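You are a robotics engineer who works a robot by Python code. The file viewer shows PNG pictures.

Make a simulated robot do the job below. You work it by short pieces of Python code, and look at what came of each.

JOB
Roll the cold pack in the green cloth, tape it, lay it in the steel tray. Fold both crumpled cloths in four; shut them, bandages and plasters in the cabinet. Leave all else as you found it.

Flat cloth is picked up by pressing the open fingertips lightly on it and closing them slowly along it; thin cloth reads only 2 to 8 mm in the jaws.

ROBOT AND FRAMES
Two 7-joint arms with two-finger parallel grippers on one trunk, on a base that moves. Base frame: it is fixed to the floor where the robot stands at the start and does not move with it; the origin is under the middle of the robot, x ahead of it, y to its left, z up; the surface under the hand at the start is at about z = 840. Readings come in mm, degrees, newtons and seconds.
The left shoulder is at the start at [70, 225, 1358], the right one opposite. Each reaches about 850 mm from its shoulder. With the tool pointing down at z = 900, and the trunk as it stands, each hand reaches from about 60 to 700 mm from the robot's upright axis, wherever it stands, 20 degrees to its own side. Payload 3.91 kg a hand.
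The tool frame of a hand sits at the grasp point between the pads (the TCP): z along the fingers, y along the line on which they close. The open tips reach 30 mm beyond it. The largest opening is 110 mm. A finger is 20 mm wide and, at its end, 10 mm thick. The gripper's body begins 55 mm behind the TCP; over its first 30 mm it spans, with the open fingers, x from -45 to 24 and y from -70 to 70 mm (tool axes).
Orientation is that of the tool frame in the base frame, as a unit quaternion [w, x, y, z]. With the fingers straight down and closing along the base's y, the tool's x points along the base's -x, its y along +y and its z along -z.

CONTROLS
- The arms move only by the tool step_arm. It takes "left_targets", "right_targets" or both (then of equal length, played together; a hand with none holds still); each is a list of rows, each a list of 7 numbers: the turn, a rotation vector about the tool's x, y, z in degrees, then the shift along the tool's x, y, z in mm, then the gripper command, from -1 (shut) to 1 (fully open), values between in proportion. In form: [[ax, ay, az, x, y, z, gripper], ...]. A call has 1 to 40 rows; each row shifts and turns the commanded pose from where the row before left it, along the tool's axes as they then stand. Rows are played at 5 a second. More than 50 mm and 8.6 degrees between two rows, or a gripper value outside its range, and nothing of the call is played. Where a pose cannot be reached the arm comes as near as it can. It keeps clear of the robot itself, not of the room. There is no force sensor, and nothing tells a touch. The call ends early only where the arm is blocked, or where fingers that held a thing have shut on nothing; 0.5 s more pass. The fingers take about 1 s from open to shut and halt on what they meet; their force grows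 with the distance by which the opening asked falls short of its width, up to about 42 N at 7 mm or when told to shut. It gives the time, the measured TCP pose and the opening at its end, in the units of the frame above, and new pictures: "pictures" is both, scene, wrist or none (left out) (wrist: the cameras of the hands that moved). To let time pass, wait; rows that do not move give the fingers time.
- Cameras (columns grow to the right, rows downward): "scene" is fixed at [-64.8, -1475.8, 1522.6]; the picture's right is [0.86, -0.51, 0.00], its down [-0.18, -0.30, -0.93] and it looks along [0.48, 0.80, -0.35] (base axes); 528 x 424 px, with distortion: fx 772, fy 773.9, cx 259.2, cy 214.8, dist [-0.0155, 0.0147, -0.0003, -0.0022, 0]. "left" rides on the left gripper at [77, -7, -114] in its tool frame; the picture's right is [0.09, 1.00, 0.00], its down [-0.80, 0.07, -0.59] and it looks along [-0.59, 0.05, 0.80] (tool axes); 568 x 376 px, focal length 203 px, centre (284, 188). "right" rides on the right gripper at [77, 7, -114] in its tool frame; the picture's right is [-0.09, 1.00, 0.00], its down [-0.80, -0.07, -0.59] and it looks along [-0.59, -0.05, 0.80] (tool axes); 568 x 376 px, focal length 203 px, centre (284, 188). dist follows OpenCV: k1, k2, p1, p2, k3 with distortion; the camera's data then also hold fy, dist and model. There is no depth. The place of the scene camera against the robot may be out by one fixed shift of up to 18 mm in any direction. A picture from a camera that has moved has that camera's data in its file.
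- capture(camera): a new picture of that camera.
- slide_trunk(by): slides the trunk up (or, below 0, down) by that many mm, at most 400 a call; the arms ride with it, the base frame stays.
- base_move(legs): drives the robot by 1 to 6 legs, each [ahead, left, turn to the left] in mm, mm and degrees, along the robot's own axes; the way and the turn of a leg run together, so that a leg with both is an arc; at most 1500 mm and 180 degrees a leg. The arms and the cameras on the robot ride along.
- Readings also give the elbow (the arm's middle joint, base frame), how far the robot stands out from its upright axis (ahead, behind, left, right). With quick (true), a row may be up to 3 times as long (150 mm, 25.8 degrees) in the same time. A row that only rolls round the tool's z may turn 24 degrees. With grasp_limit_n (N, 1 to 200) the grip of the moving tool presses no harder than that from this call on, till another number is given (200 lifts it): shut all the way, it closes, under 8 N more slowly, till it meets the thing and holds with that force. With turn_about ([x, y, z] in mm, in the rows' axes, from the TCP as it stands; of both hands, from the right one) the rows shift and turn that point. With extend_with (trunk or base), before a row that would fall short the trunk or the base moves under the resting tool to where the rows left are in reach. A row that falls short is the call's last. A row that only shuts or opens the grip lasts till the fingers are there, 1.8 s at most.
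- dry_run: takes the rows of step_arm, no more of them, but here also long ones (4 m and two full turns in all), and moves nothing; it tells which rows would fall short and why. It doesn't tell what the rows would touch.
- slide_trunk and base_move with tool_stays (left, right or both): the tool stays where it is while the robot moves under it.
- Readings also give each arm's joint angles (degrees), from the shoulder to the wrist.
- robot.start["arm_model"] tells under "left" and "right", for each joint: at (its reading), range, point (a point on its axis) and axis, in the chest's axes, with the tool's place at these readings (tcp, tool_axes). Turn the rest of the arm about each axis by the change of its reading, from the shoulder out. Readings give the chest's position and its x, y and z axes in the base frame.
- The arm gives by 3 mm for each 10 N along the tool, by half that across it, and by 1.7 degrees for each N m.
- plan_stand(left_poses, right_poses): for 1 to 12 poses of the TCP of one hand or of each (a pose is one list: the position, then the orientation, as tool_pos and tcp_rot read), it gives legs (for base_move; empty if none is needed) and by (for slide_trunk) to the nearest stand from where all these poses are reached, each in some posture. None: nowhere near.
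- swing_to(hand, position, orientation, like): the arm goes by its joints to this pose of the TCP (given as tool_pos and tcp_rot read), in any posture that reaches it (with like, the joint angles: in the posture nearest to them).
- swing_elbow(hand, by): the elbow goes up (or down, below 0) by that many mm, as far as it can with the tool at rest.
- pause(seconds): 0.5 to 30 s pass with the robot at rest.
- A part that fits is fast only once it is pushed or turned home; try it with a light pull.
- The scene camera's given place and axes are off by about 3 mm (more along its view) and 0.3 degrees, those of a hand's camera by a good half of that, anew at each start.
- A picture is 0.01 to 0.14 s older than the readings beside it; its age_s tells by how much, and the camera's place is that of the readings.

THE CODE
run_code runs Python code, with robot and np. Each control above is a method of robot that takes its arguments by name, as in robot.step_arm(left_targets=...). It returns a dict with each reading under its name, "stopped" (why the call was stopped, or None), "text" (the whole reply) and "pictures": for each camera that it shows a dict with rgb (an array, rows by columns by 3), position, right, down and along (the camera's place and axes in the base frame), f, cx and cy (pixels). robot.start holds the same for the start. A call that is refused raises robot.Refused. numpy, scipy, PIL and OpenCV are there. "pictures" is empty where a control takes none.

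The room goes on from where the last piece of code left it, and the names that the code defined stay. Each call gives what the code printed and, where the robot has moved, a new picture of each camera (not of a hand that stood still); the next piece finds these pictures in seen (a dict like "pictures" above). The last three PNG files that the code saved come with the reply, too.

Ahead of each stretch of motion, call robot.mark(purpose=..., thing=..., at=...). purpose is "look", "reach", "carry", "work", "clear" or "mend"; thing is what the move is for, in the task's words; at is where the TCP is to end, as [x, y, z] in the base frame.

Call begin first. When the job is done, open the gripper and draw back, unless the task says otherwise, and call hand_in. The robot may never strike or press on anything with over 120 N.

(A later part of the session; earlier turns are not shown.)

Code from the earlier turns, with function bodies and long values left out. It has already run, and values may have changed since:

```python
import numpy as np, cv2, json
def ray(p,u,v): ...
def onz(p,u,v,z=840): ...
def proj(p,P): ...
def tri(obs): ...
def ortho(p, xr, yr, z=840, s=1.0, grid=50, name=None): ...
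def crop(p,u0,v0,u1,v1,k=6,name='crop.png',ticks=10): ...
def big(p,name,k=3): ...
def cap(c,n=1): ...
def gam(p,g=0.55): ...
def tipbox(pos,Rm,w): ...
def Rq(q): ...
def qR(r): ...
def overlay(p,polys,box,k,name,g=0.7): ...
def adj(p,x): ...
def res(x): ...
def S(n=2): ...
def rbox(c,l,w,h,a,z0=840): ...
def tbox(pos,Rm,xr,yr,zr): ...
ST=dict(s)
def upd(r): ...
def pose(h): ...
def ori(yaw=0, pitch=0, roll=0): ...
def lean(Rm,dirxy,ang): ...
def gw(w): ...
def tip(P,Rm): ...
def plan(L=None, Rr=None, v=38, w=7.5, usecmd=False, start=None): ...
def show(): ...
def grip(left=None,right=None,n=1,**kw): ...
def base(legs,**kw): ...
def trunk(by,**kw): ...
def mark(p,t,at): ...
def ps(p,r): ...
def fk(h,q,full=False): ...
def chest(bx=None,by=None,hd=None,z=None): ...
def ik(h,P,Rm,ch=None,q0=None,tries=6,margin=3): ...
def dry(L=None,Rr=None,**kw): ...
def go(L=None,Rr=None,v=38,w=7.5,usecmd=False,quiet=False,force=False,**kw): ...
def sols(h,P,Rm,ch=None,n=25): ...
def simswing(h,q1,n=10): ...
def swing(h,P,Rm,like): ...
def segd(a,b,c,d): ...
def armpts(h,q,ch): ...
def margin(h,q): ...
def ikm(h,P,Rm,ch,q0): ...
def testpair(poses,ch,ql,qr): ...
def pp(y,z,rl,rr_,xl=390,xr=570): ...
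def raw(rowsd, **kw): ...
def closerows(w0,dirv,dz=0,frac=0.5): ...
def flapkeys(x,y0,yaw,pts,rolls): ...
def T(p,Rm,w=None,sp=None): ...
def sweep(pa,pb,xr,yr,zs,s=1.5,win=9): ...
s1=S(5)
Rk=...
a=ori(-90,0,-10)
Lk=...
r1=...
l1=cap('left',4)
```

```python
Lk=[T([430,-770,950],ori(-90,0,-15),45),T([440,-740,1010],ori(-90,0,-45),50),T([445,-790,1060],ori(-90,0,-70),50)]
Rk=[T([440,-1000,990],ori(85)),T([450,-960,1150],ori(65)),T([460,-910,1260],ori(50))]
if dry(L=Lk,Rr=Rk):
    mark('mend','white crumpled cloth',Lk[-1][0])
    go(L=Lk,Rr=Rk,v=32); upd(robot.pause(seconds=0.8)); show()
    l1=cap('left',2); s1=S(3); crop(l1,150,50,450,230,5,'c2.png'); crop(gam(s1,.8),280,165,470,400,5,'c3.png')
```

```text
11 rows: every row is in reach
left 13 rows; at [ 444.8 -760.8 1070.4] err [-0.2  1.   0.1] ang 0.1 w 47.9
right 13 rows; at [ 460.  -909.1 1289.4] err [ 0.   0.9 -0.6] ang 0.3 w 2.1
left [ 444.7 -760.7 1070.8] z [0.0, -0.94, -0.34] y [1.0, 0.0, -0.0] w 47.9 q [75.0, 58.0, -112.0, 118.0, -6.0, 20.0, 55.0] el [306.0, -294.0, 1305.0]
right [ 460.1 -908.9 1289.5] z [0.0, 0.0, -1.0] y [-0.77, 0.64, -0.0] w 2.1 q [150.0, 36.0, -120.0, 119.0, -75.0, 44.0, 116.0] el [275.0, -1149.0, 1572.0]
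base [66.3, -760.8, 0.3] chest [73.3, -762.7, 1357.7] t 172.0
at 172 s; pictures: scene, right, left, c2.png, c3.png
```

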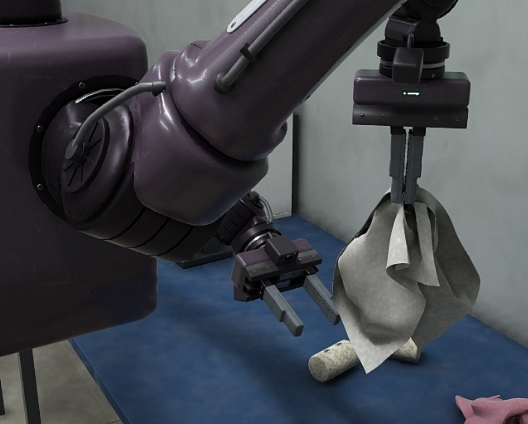

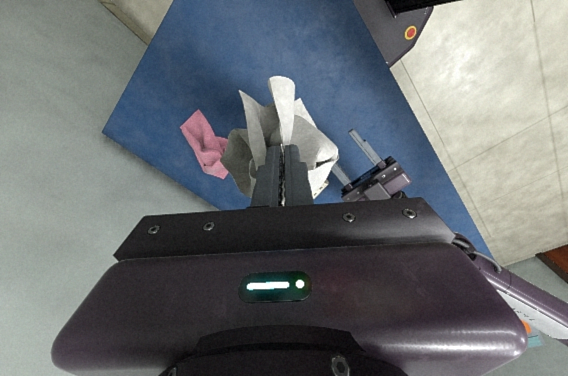

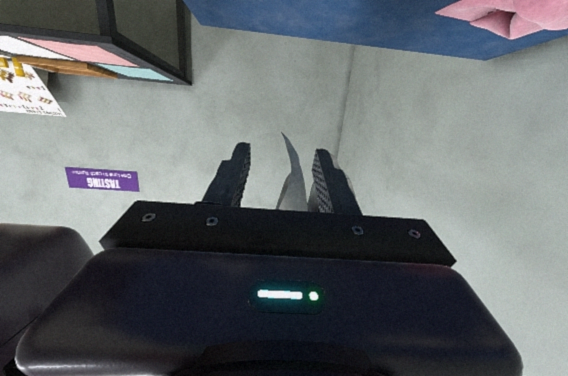

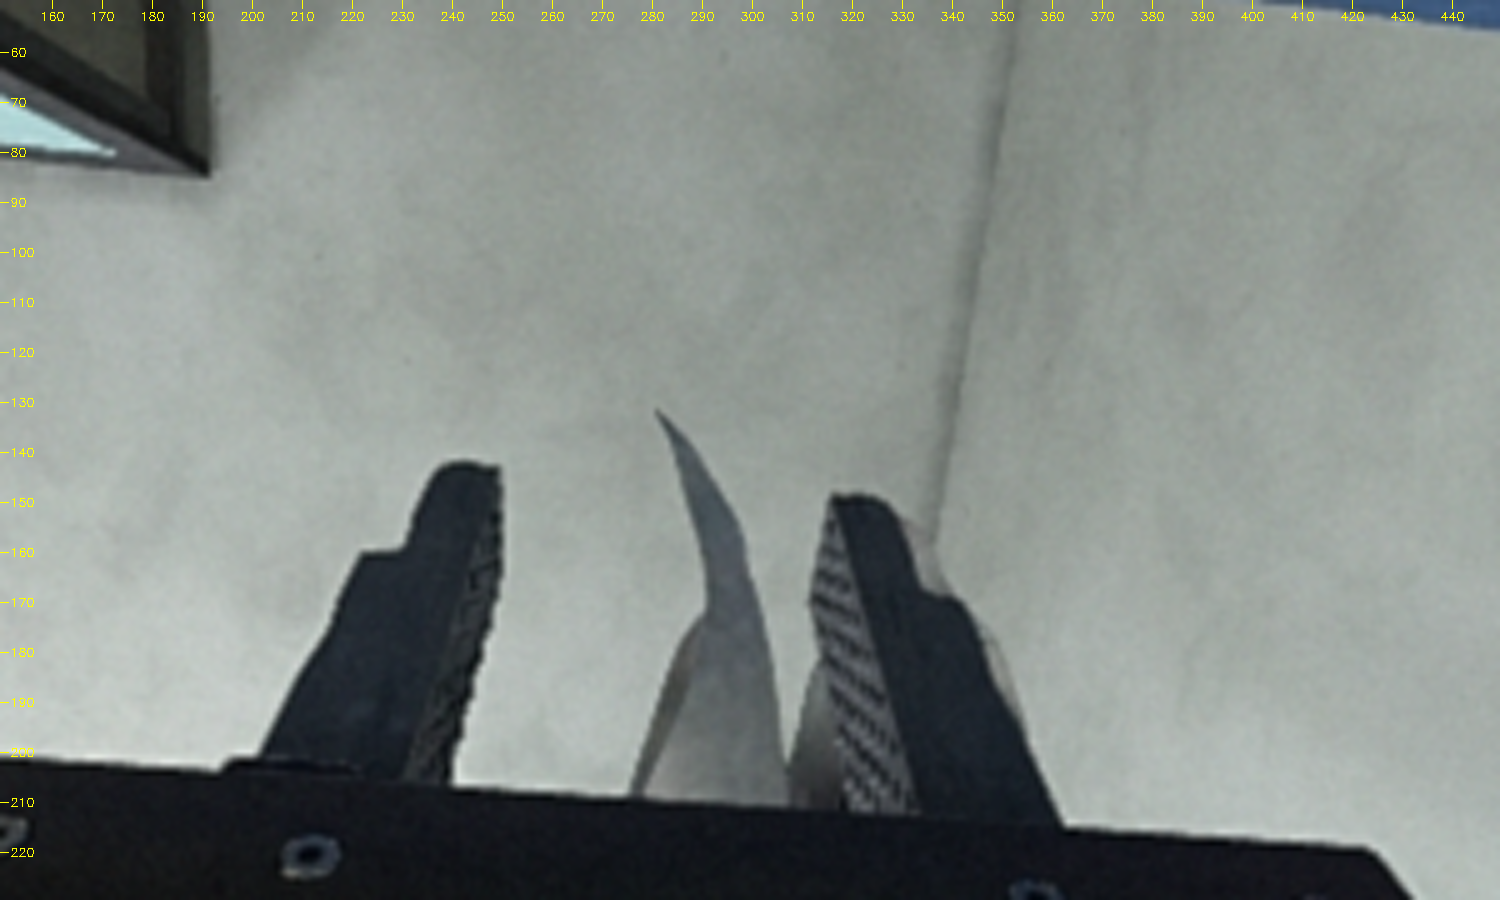

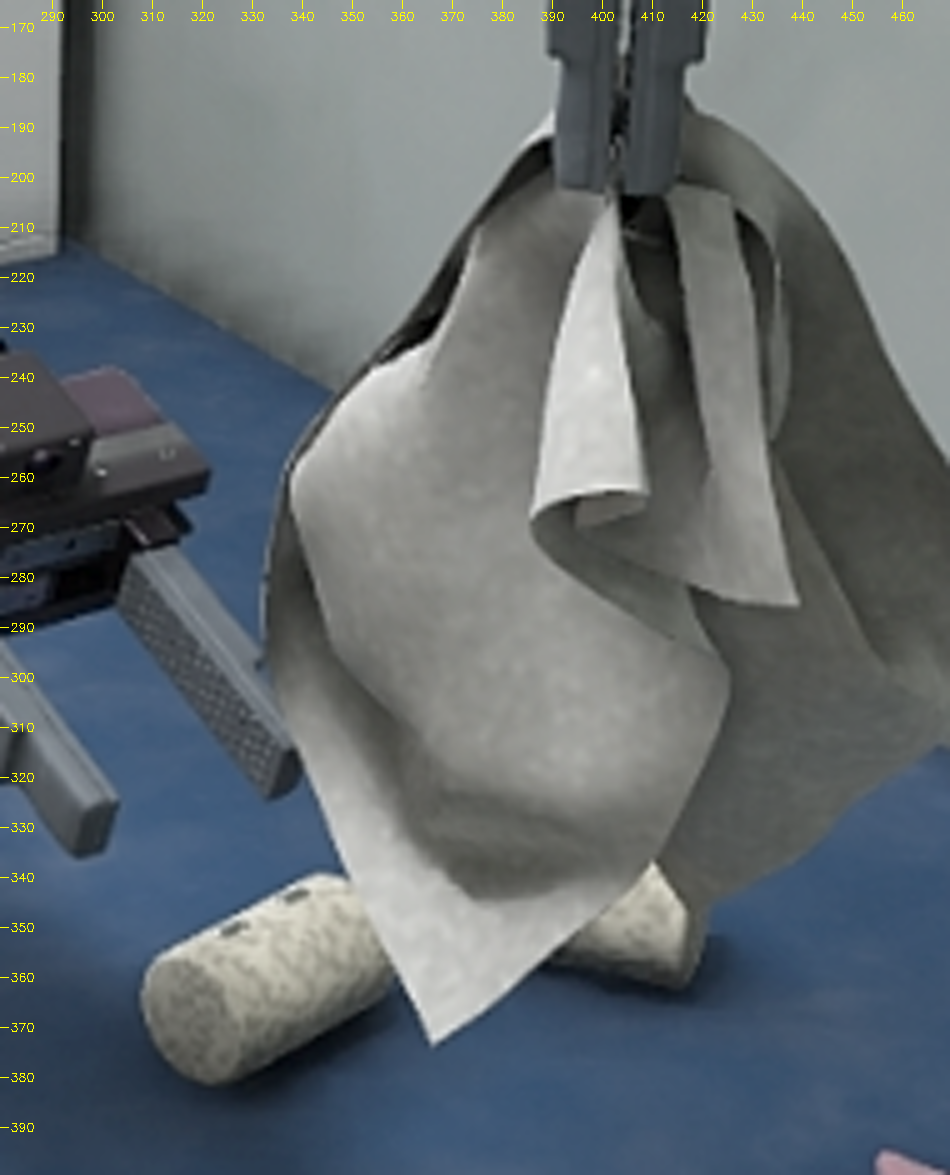

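```python
def epi(pa,uva,pb,poly):
    # point on ray of pa whose picture in pb lies nearest the polyline
    o,d=ray(pa,*uva); ts=np.arange(80,1800,0.5); P=o+ts[:,None]*d; uv=proj(pb,P); poly=np.array(poly,float)
    pts=np.vstack([np.linspace(poly[i],poly[i+1],40) for i in range(len(poly)-1)])
    D=np.linalg.norm(uv[:,None]-pts[None],axis=2).min(1); i=D.argmin(); return P[i],round(D[i],1)
A1,e=tri([(s1,366,374),(l1,280.5,131)]); print(A1,e)
e1=[(280.5,131),(285,143),(290,158),(291,172),(285,183),(276,208)]; e2=[(280.5,131),(289,141),(297,154),(302,175),(306,205)]
for uv in[(358,356),(350,340),(337,305)]: print('L',epi(s1,uv,l1,e1),epi(s1,uv,l1,e2))
for uv in[(380,364),(395,351),(410,336)]: print('R',epi(s1,uv,l1,e1),epi(s1,uv,l1,e2))
```

```text
[ 441.5 -887.1 1040.7] [array([ 0.1, -0.2]), array([-0.1, -0.2])]
L (array([ 446.7, -864.6, 1051.1]), np.float64(0.2)) (array([ 449.4, -861.2, 1048.6]), np.float64(0.2))
L (array([ 450.7, -843.3, 1060.9]), np.float64(0.1)) (array([ 455.6, -837.2, 1056.4]), np.float64(0.2))
L (array([ 446.8, -820.5, 1098.7]), np.float64(0.3)) (array([ 464. , -797.9, 1084. ]), np.float64(0.4))
R (array([ 450. , -900.3, 1058. ]), np.float64(0.2)) (array([ 454.5, -895.2, 1053.8]), np.float64(0.1))
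R (array([ 458.9, -914. , 1079.1]), np.float64(0.2)) (array([ 467.7, -904.5, 1071.5]), np.float64(0.1))
R (array([ 460.6, -934.3, 1107.6]), np.float64(0.1)) (array([ 476.6, -917.5, 1094.6]), np.float64(0.2))
at 172 s; pictures: none, as the robot has not moved
```

```python
a=ori(-90,0,-95)
Lk=[T([449,-820,1038],ori(-90,0,-90),50),T([448,-900,1046],a,50,18)]
if dry(L=Lk):
    mark('reach','white crumpled cloth',Lk[-1][0])
    go(L=Lk); show()
    l1=cap('left',2); s1=S(3); crop(l1,190,80,390,230,5,'c2.png'); crop(gam(s1,.8),280,250,470,424,5,'c3.png')
```

```text
9 rows: every row is in reach
left 9 rows; at [ 448.1 -869.7 1043.1] err [ 0.1  0.4 -0.3] ang 0.3 w 47.9
left [ 448.1 -869.7 1043.1] z [-0.0, -1.0, 0.08] y [1.0, -0.0, 0.0] w 47.9 q [53.0, 34.0, -106.0, 96.0, 19.0, 32.0, 53.0] el [341.0, -384.0, 1199.0]
right [ 460.  -909.6 1289.4] z [0.0, 0.0, -1.0] y [-0.77, 0.64, -0.0] w 2.1 q [150.0, 36.0, -120.0, 119.0, -75.0, 44.0, 116.0] el [275.0, -1150.0, 1572.0]
base [66.3, -760.8, 0.3] chest [73.4, -763.4, 1357.7] t 175.0
at 175 s; pictures: scene, left, c2.png, c3.png
```

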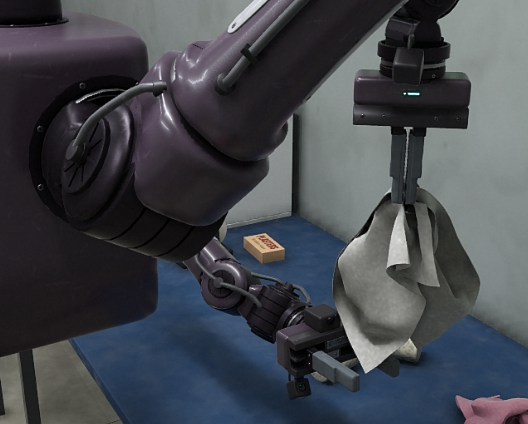

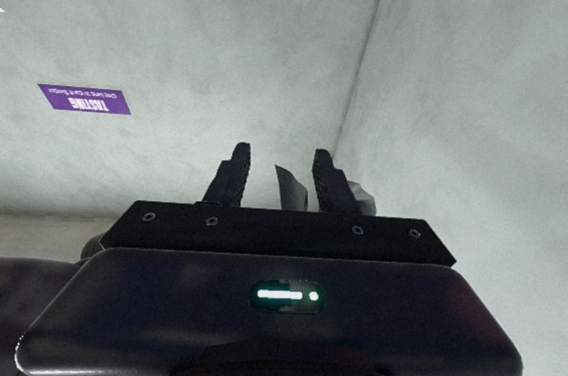

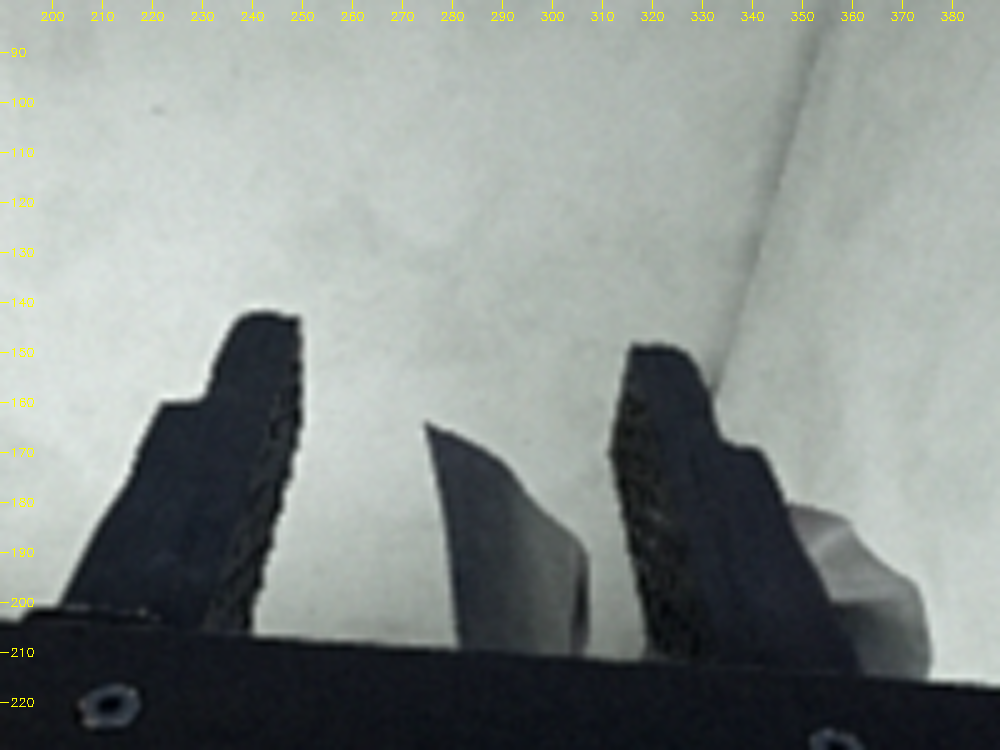

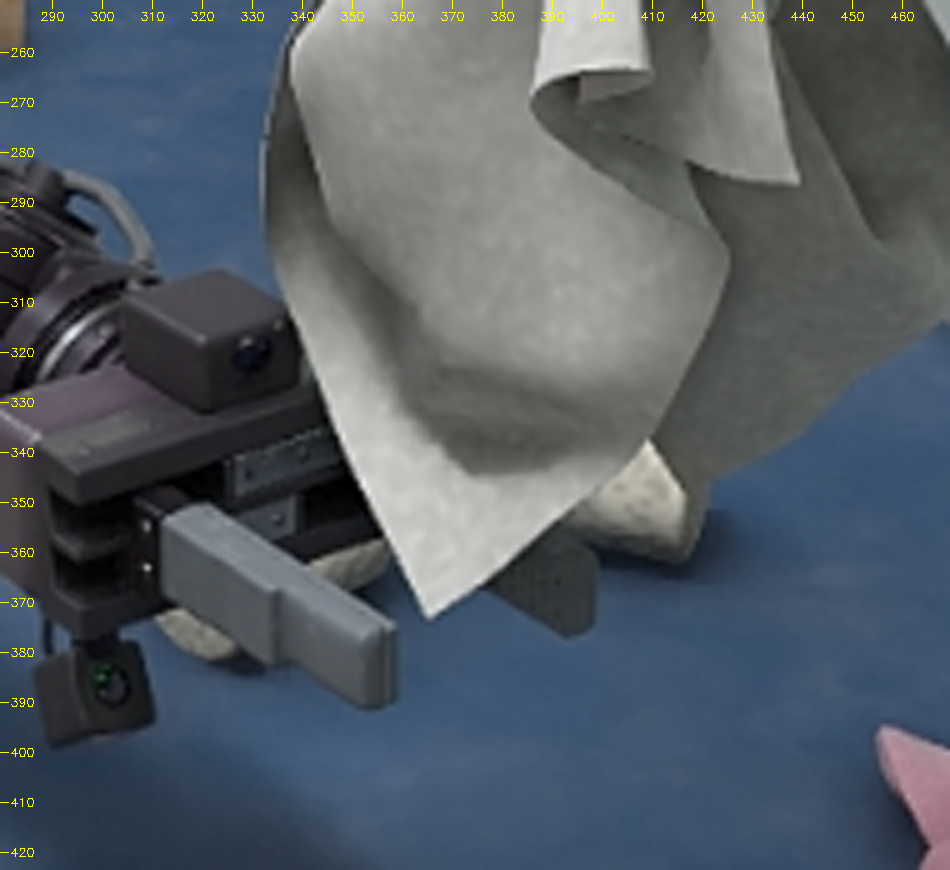

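```python
raw({'left':[([0,0,3],30),([0,0,0],14),([0,0,0],0),([0,0,0],0),([0,0,0],0)]},grasp_limit_n=200)
Lk=[T([449,-840,1110],ori(-90,0,-60)),T([450,-800,1190],ori(-90,0,-25)),T([450,-790,1245],ori(-90,0,0))]
Rk=[T([460,-940,1225],ori(65,0,10)),T([460,-950,1165],ori(80,0,25)),T([460,-920,1115],ori(90,0,40))]
if ST['left_grip_width']>0.5 and dry(L=Lk,Rr=Rk):
    mark('work','white crumpled cloth',Lk[-1][0])
    go(L=Lk,Rr=Rk)
    s1=S(3); crop(gam(s1,.8),240,100,500,424,4,'c3.png')
```

```text
None [('left', array([ 448.3, -869.9, 1045.8]), 1.8)]
14 rows: every row is in reach
left 14 rows; at [ 448.2 -791.4 1275.9] err [-1.8 -1.4  0.9] ang 0.2 w 1.4
right 14 rows; at [ 459.1 -939.4 1139. ] err [-0.9 -0.1  1. ] ang 0.3 w 2.1
at 182 s; pictures: scene, right, left, c3.png
```

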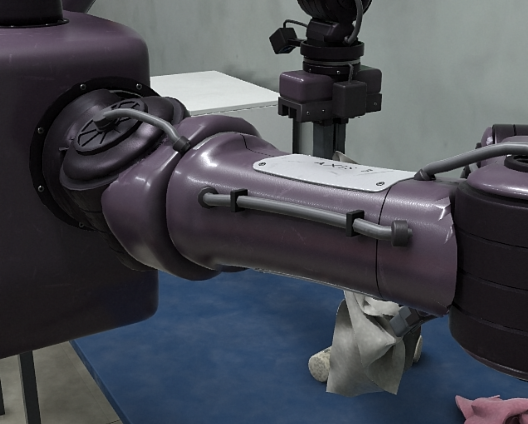

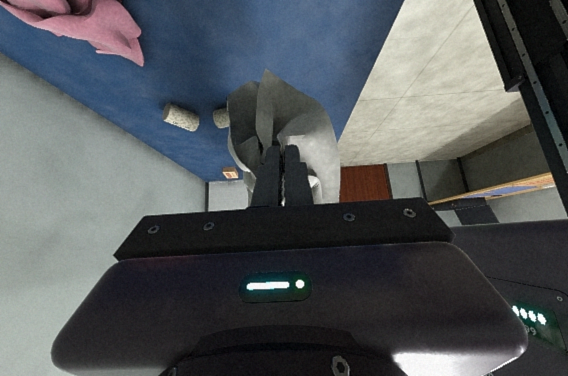

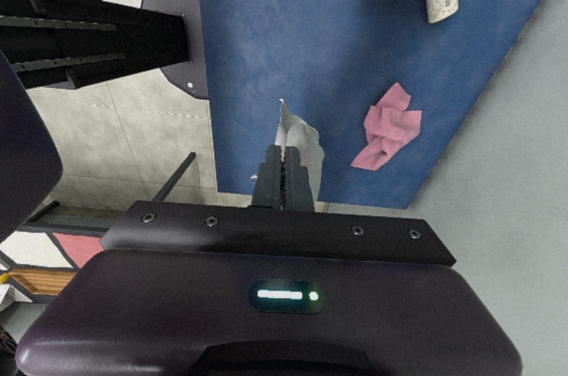

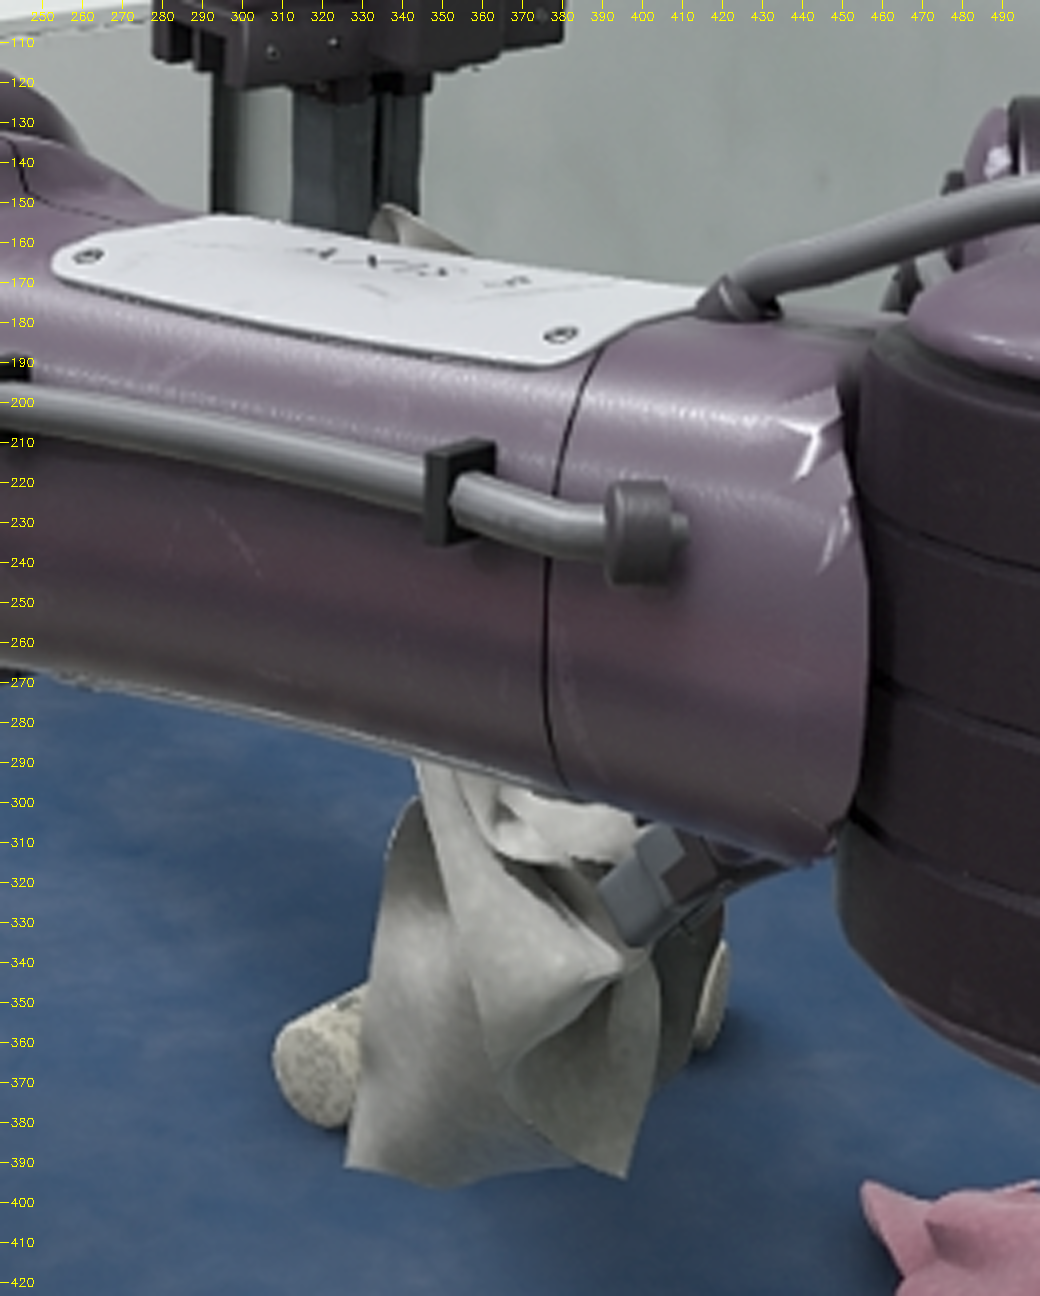

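```python
mark('clear','white crumpled cloth',[455,-1010,1020])
grip(right=50)
Rk=[T([460,-965,1130],ori(90,0,45),50),T([455,-985,1010],ori(90,0,60),50)]
if dry(Rr=Rk):
    go(Rr=Rk); upd(robot.pause(seconds=0.8)); show()
    l1=cap('left',2); r1=cap('right',2); s1=S(3); crop(gam(s1,.8),240,140,440,424,4,'c3.png'); crop(r1,150,30,450,230,5,'c1.png'); crop(l1,190,50,390,230,5,'c2.png')
```

```text
grip 1.4 50.4 None
6 rows: every row is in reach
right 6 rows; at [  455.4 -1011.4  1024.7] err [ 0.4 -0.4 -0.3] ang 0.2 w 50.4
left [ 448.4 -792.1 1276.3] z [-0.0, 0.0, -1.0] y [1.0, 0.0, 0.0] w 1.4 q [136.0, 10.0, -103.0, 104.0, -73.0, 43.0, 96.0] el [348.0, -506.0, 1570.0]
right [  455.2 -1011.3  1025.2] z [0.01, 0.87, -0.5] y [-1.0, 0.01, -0.0] w 50.4 q [90.0, 82.0, -124.0, 105.0, -30.0, 47.0, 31.0] el [200.0, -1282.0, 1346.0]
base [66.3, -760.8, 0.3] chest [73.2, -765.8, 1357.5] t 186.5
at 189 s; pictures: scene, right, c3.png, c1.png, c2.png
```

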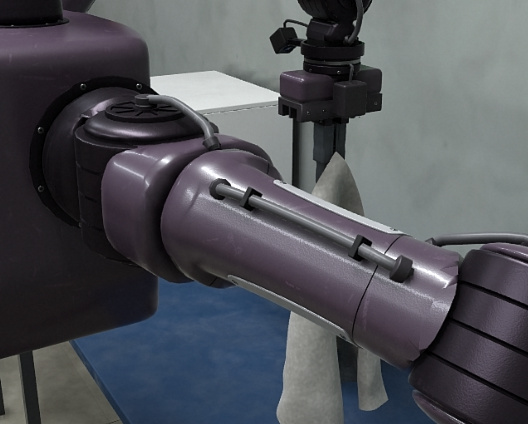

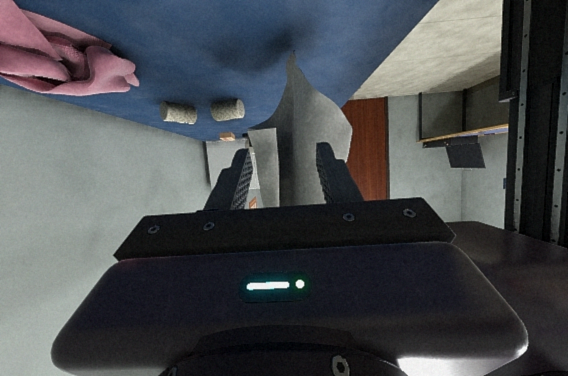

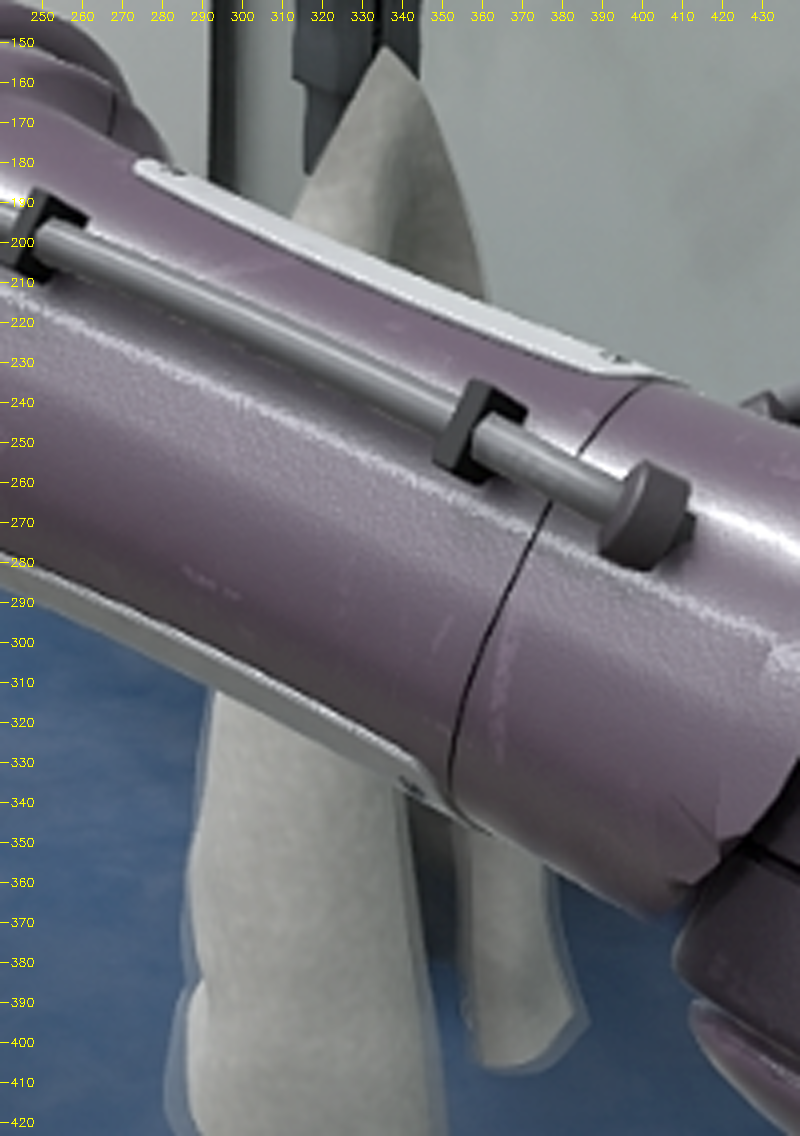

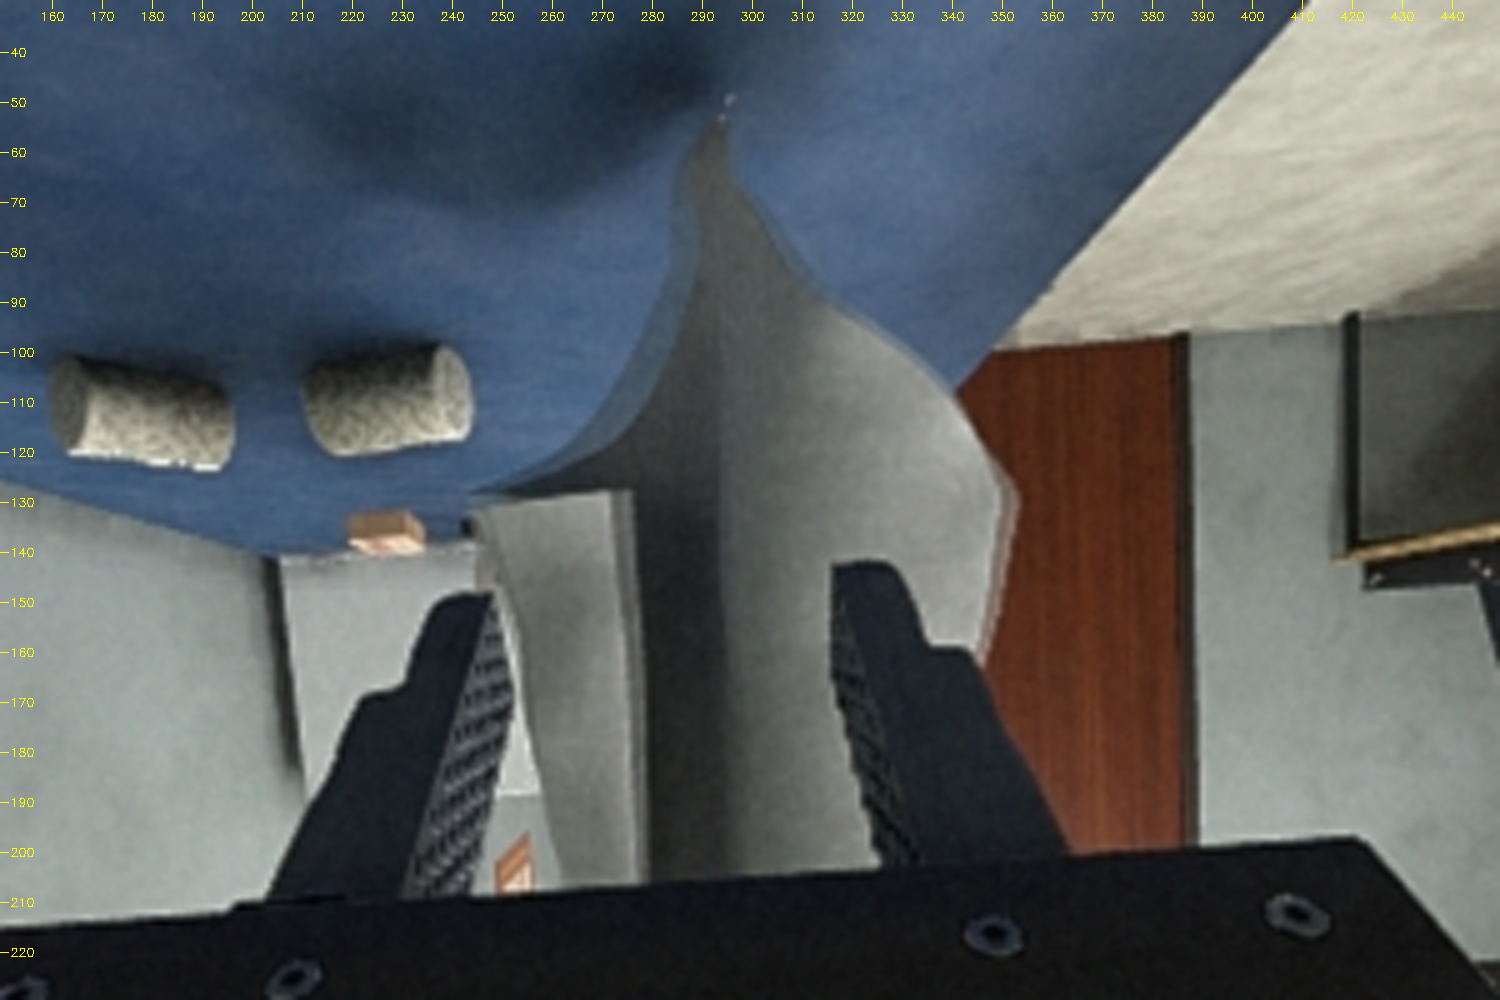

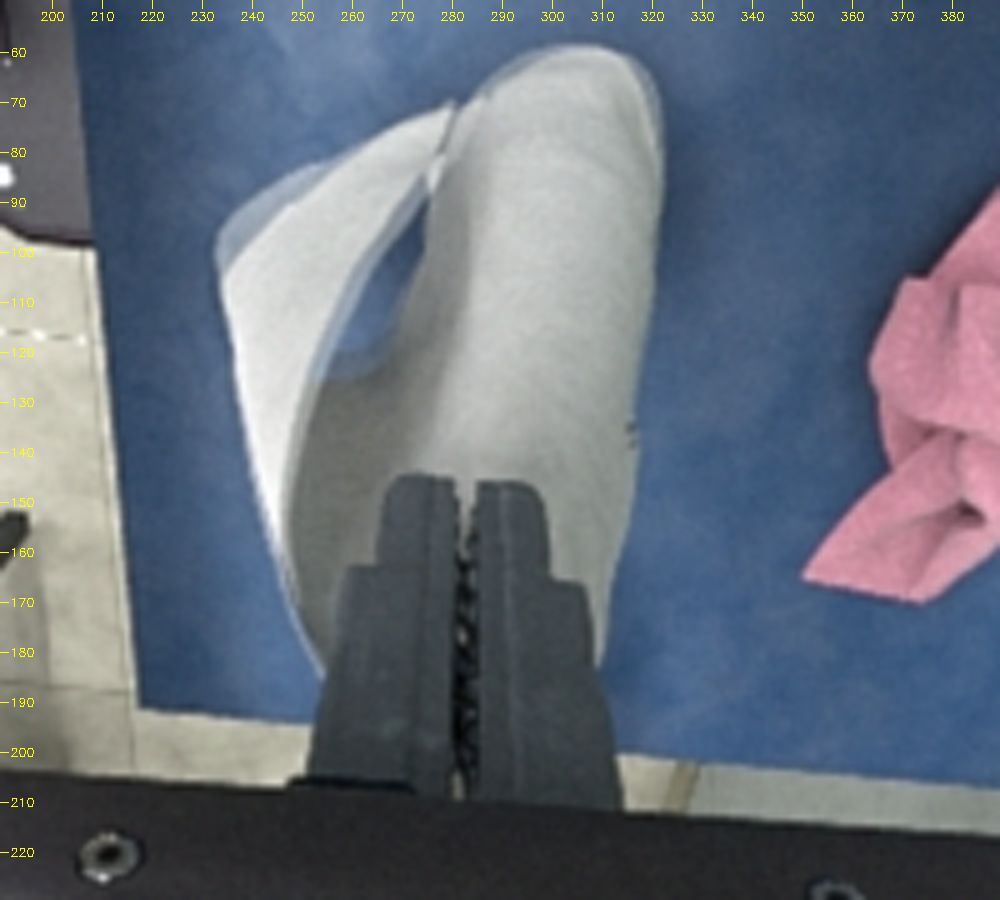

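```python
upd(robot.pause(seconds=2))
l1=cap('left',1); r1=cap('right',1); s1=S(1); r2=cap('right',1)
print(np.abs(r1['rgb'].astype(int)-r2['rgb']).mean(2)[40:200,240:360].max())
crop(gam(s1,.8),260,300,420,424,7,'c3.png'); crop(gam(r1,.8),200,30,380,220,6,'c1.png'); crop(l1,190,40,390,230,5,'c2.png')
```

```text
33.0
at 195 s; pictures: scene, c3.png, c1.png, c2.png
```

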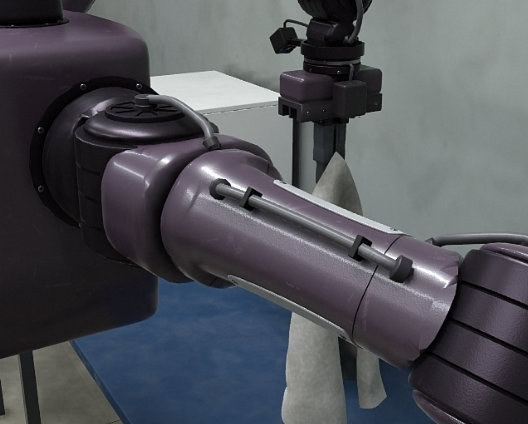

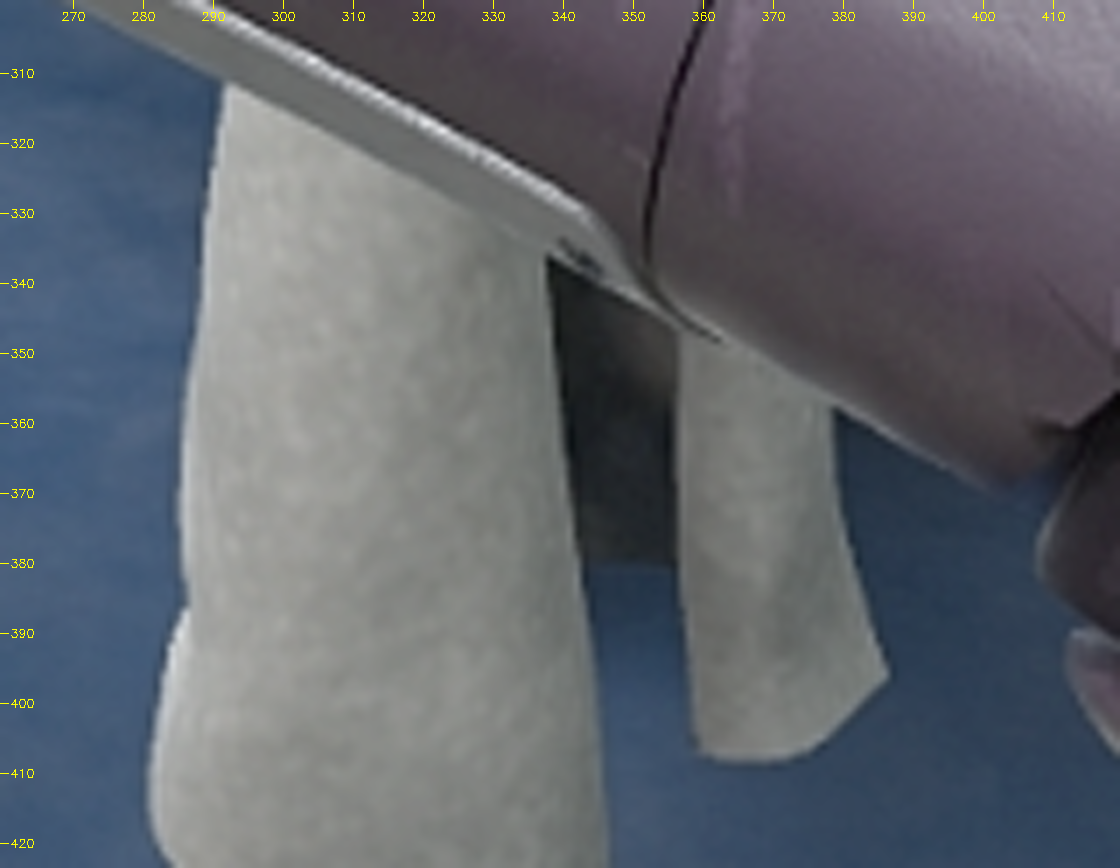

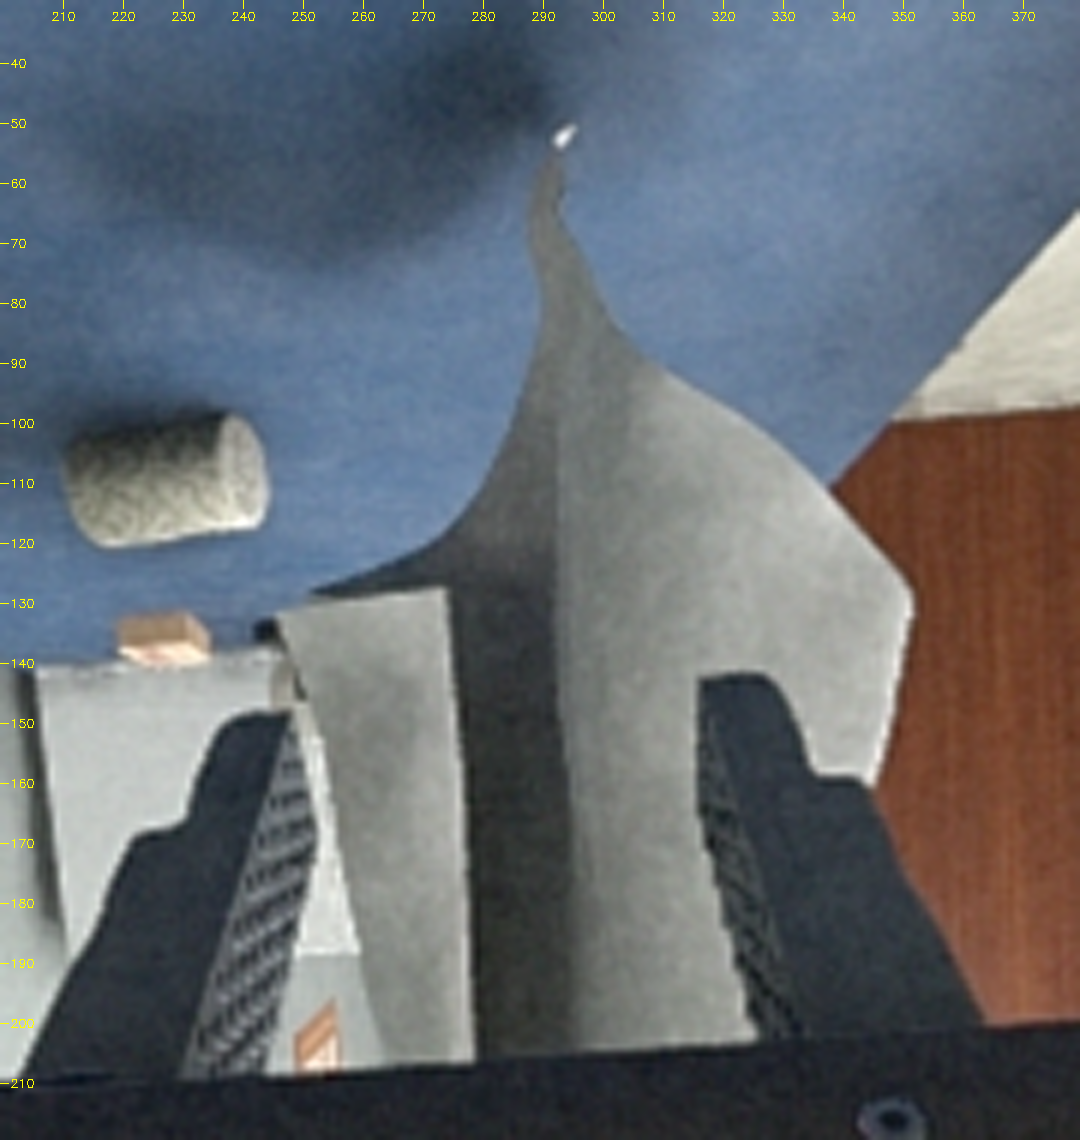

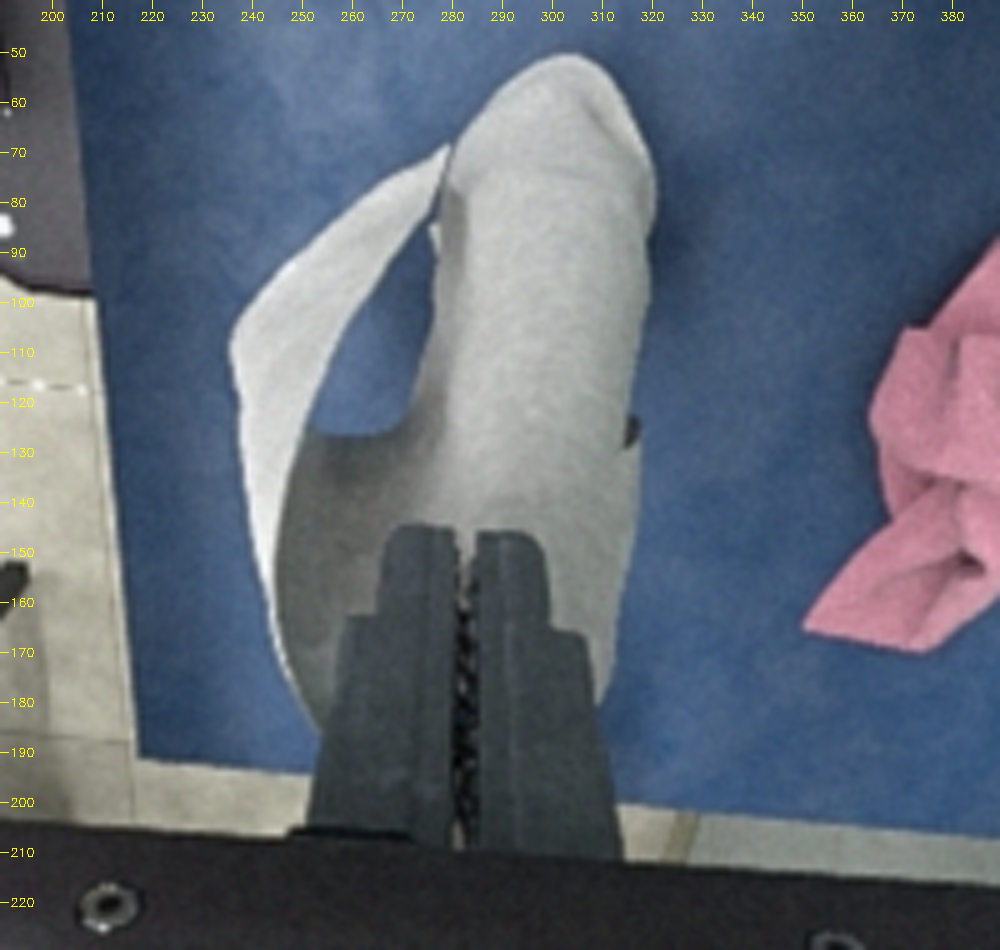

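```python
print(tri([(s1,359,407.5),(r1,274,127.5)]))
print(tri([(s1,386.3,396),(r1,245.5,131.5)]))
print(epi(s1,(373,408),r1,[(274,127.5),(245.5,131.5)]),epi(s1,(366,408.5),r1,[(274,127.5),(245.5,131.5)]))
print('edge',epi(s1,(357,370),r1,[(274,127.5),(278.5,208)]))
print('fold',epi(s1,(346,420),r1,[(292.5,100),(293,150),(296,207)]),epi(s1,(342,380),r1,[(292.5,100),(293,150),(296,207)]))
print('bottom',tri([(r1,295.5,50),(l1,275.5,84.5)]))
print('c2',[onz(l1,279,68.5,z) for z in(960,1000)], proj(r1,onz(l1,279,68.5,990)),proj(s1,onz(l1,279,68.5,990)))
```

```text
(array([ 471.3, -843.1,  960. ]), [array([ 0.9, -1.5]), array([ 0.9, -1.2])])
(array([ 513.5, -845.4,  962.9]), [array([ 1. , -1.2]), array([ 0.9, -1. ])])
(array([ 477.5, -861. ,  965.3]), np.float64(0.1)) (array([ 471.3, -855. ,  963.4]), np.float64(0.5))
edge (array([ 475.4, -828.9, 1003.4]), np.float64(0.4))
fold (array([ 444.5, -850. ,  953.4]), np.float64(0.3)) (array([ 447.2, -835.4, 1002.1]), np.float64(0.3))
bottom (array([ 430.6, -807.6,  840.7]), [array([ 1.3, -0.1]), array([0.8, 0.1])])
c2 [array([ 435.9, -760.6,  960. ]), array([ 436.4, -756.4, 1000. ])] [298.8 149.3] [299.2 362.2]
at 195 s; pictures: none, as the robot has not moved
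```

```python
Lk=[T([450,-800,1262],ori(-150)),T([450,-810,1262],ori(-225))]
if dry(L=Lk):
    mark('work','white crumpled cloth',Lk[-1][0])
    go(L=Lk); upd(robot.pause(seconds=2.5)); show()
    l1=cap('left',1); r1=cap('right',1); s1=S(1)
    crop(gam(s1,.8),260,300,420,424,7,'c3.png'); crop(gam(r1,.8),200,30,380,220,6,'c1.png'); crop(l1,190,40,390,230,5,'c2.png')
```

```text
20 rows: every row is in reach
left 20 rows; at [ 450.7 -809.1 1291.6] err [ 0.7  0.9 -0.4] ang 0.3 w 1.4
left [ 450.7 -808.8 1291.7] z [0.01, 0.0, -1.0] y [-0.71, -0.71, -0.01] w 1.4 q [154.0, 2.0, -120.0, 105.0, -44.0, 55.0, -27.0] el [277.0, -543.0, 1625.0]
right [  455.2 -1011.3  1025.1] z [0.01, 0.87, -0.5] y [-1.0, 0.01, -0.0] w 50.4 q [90.0, 81.0, -124.0, 105.0, -29.0, 46.0, 31.0] el [201.0, -1282.0, 1347.0]
base [66.3, -760.8, 0.3] chest [72.9, -765.9, 1357.8] t 202.9
at 203 s; pictures: scene, left, c3.png, c1.png, c2.png
```

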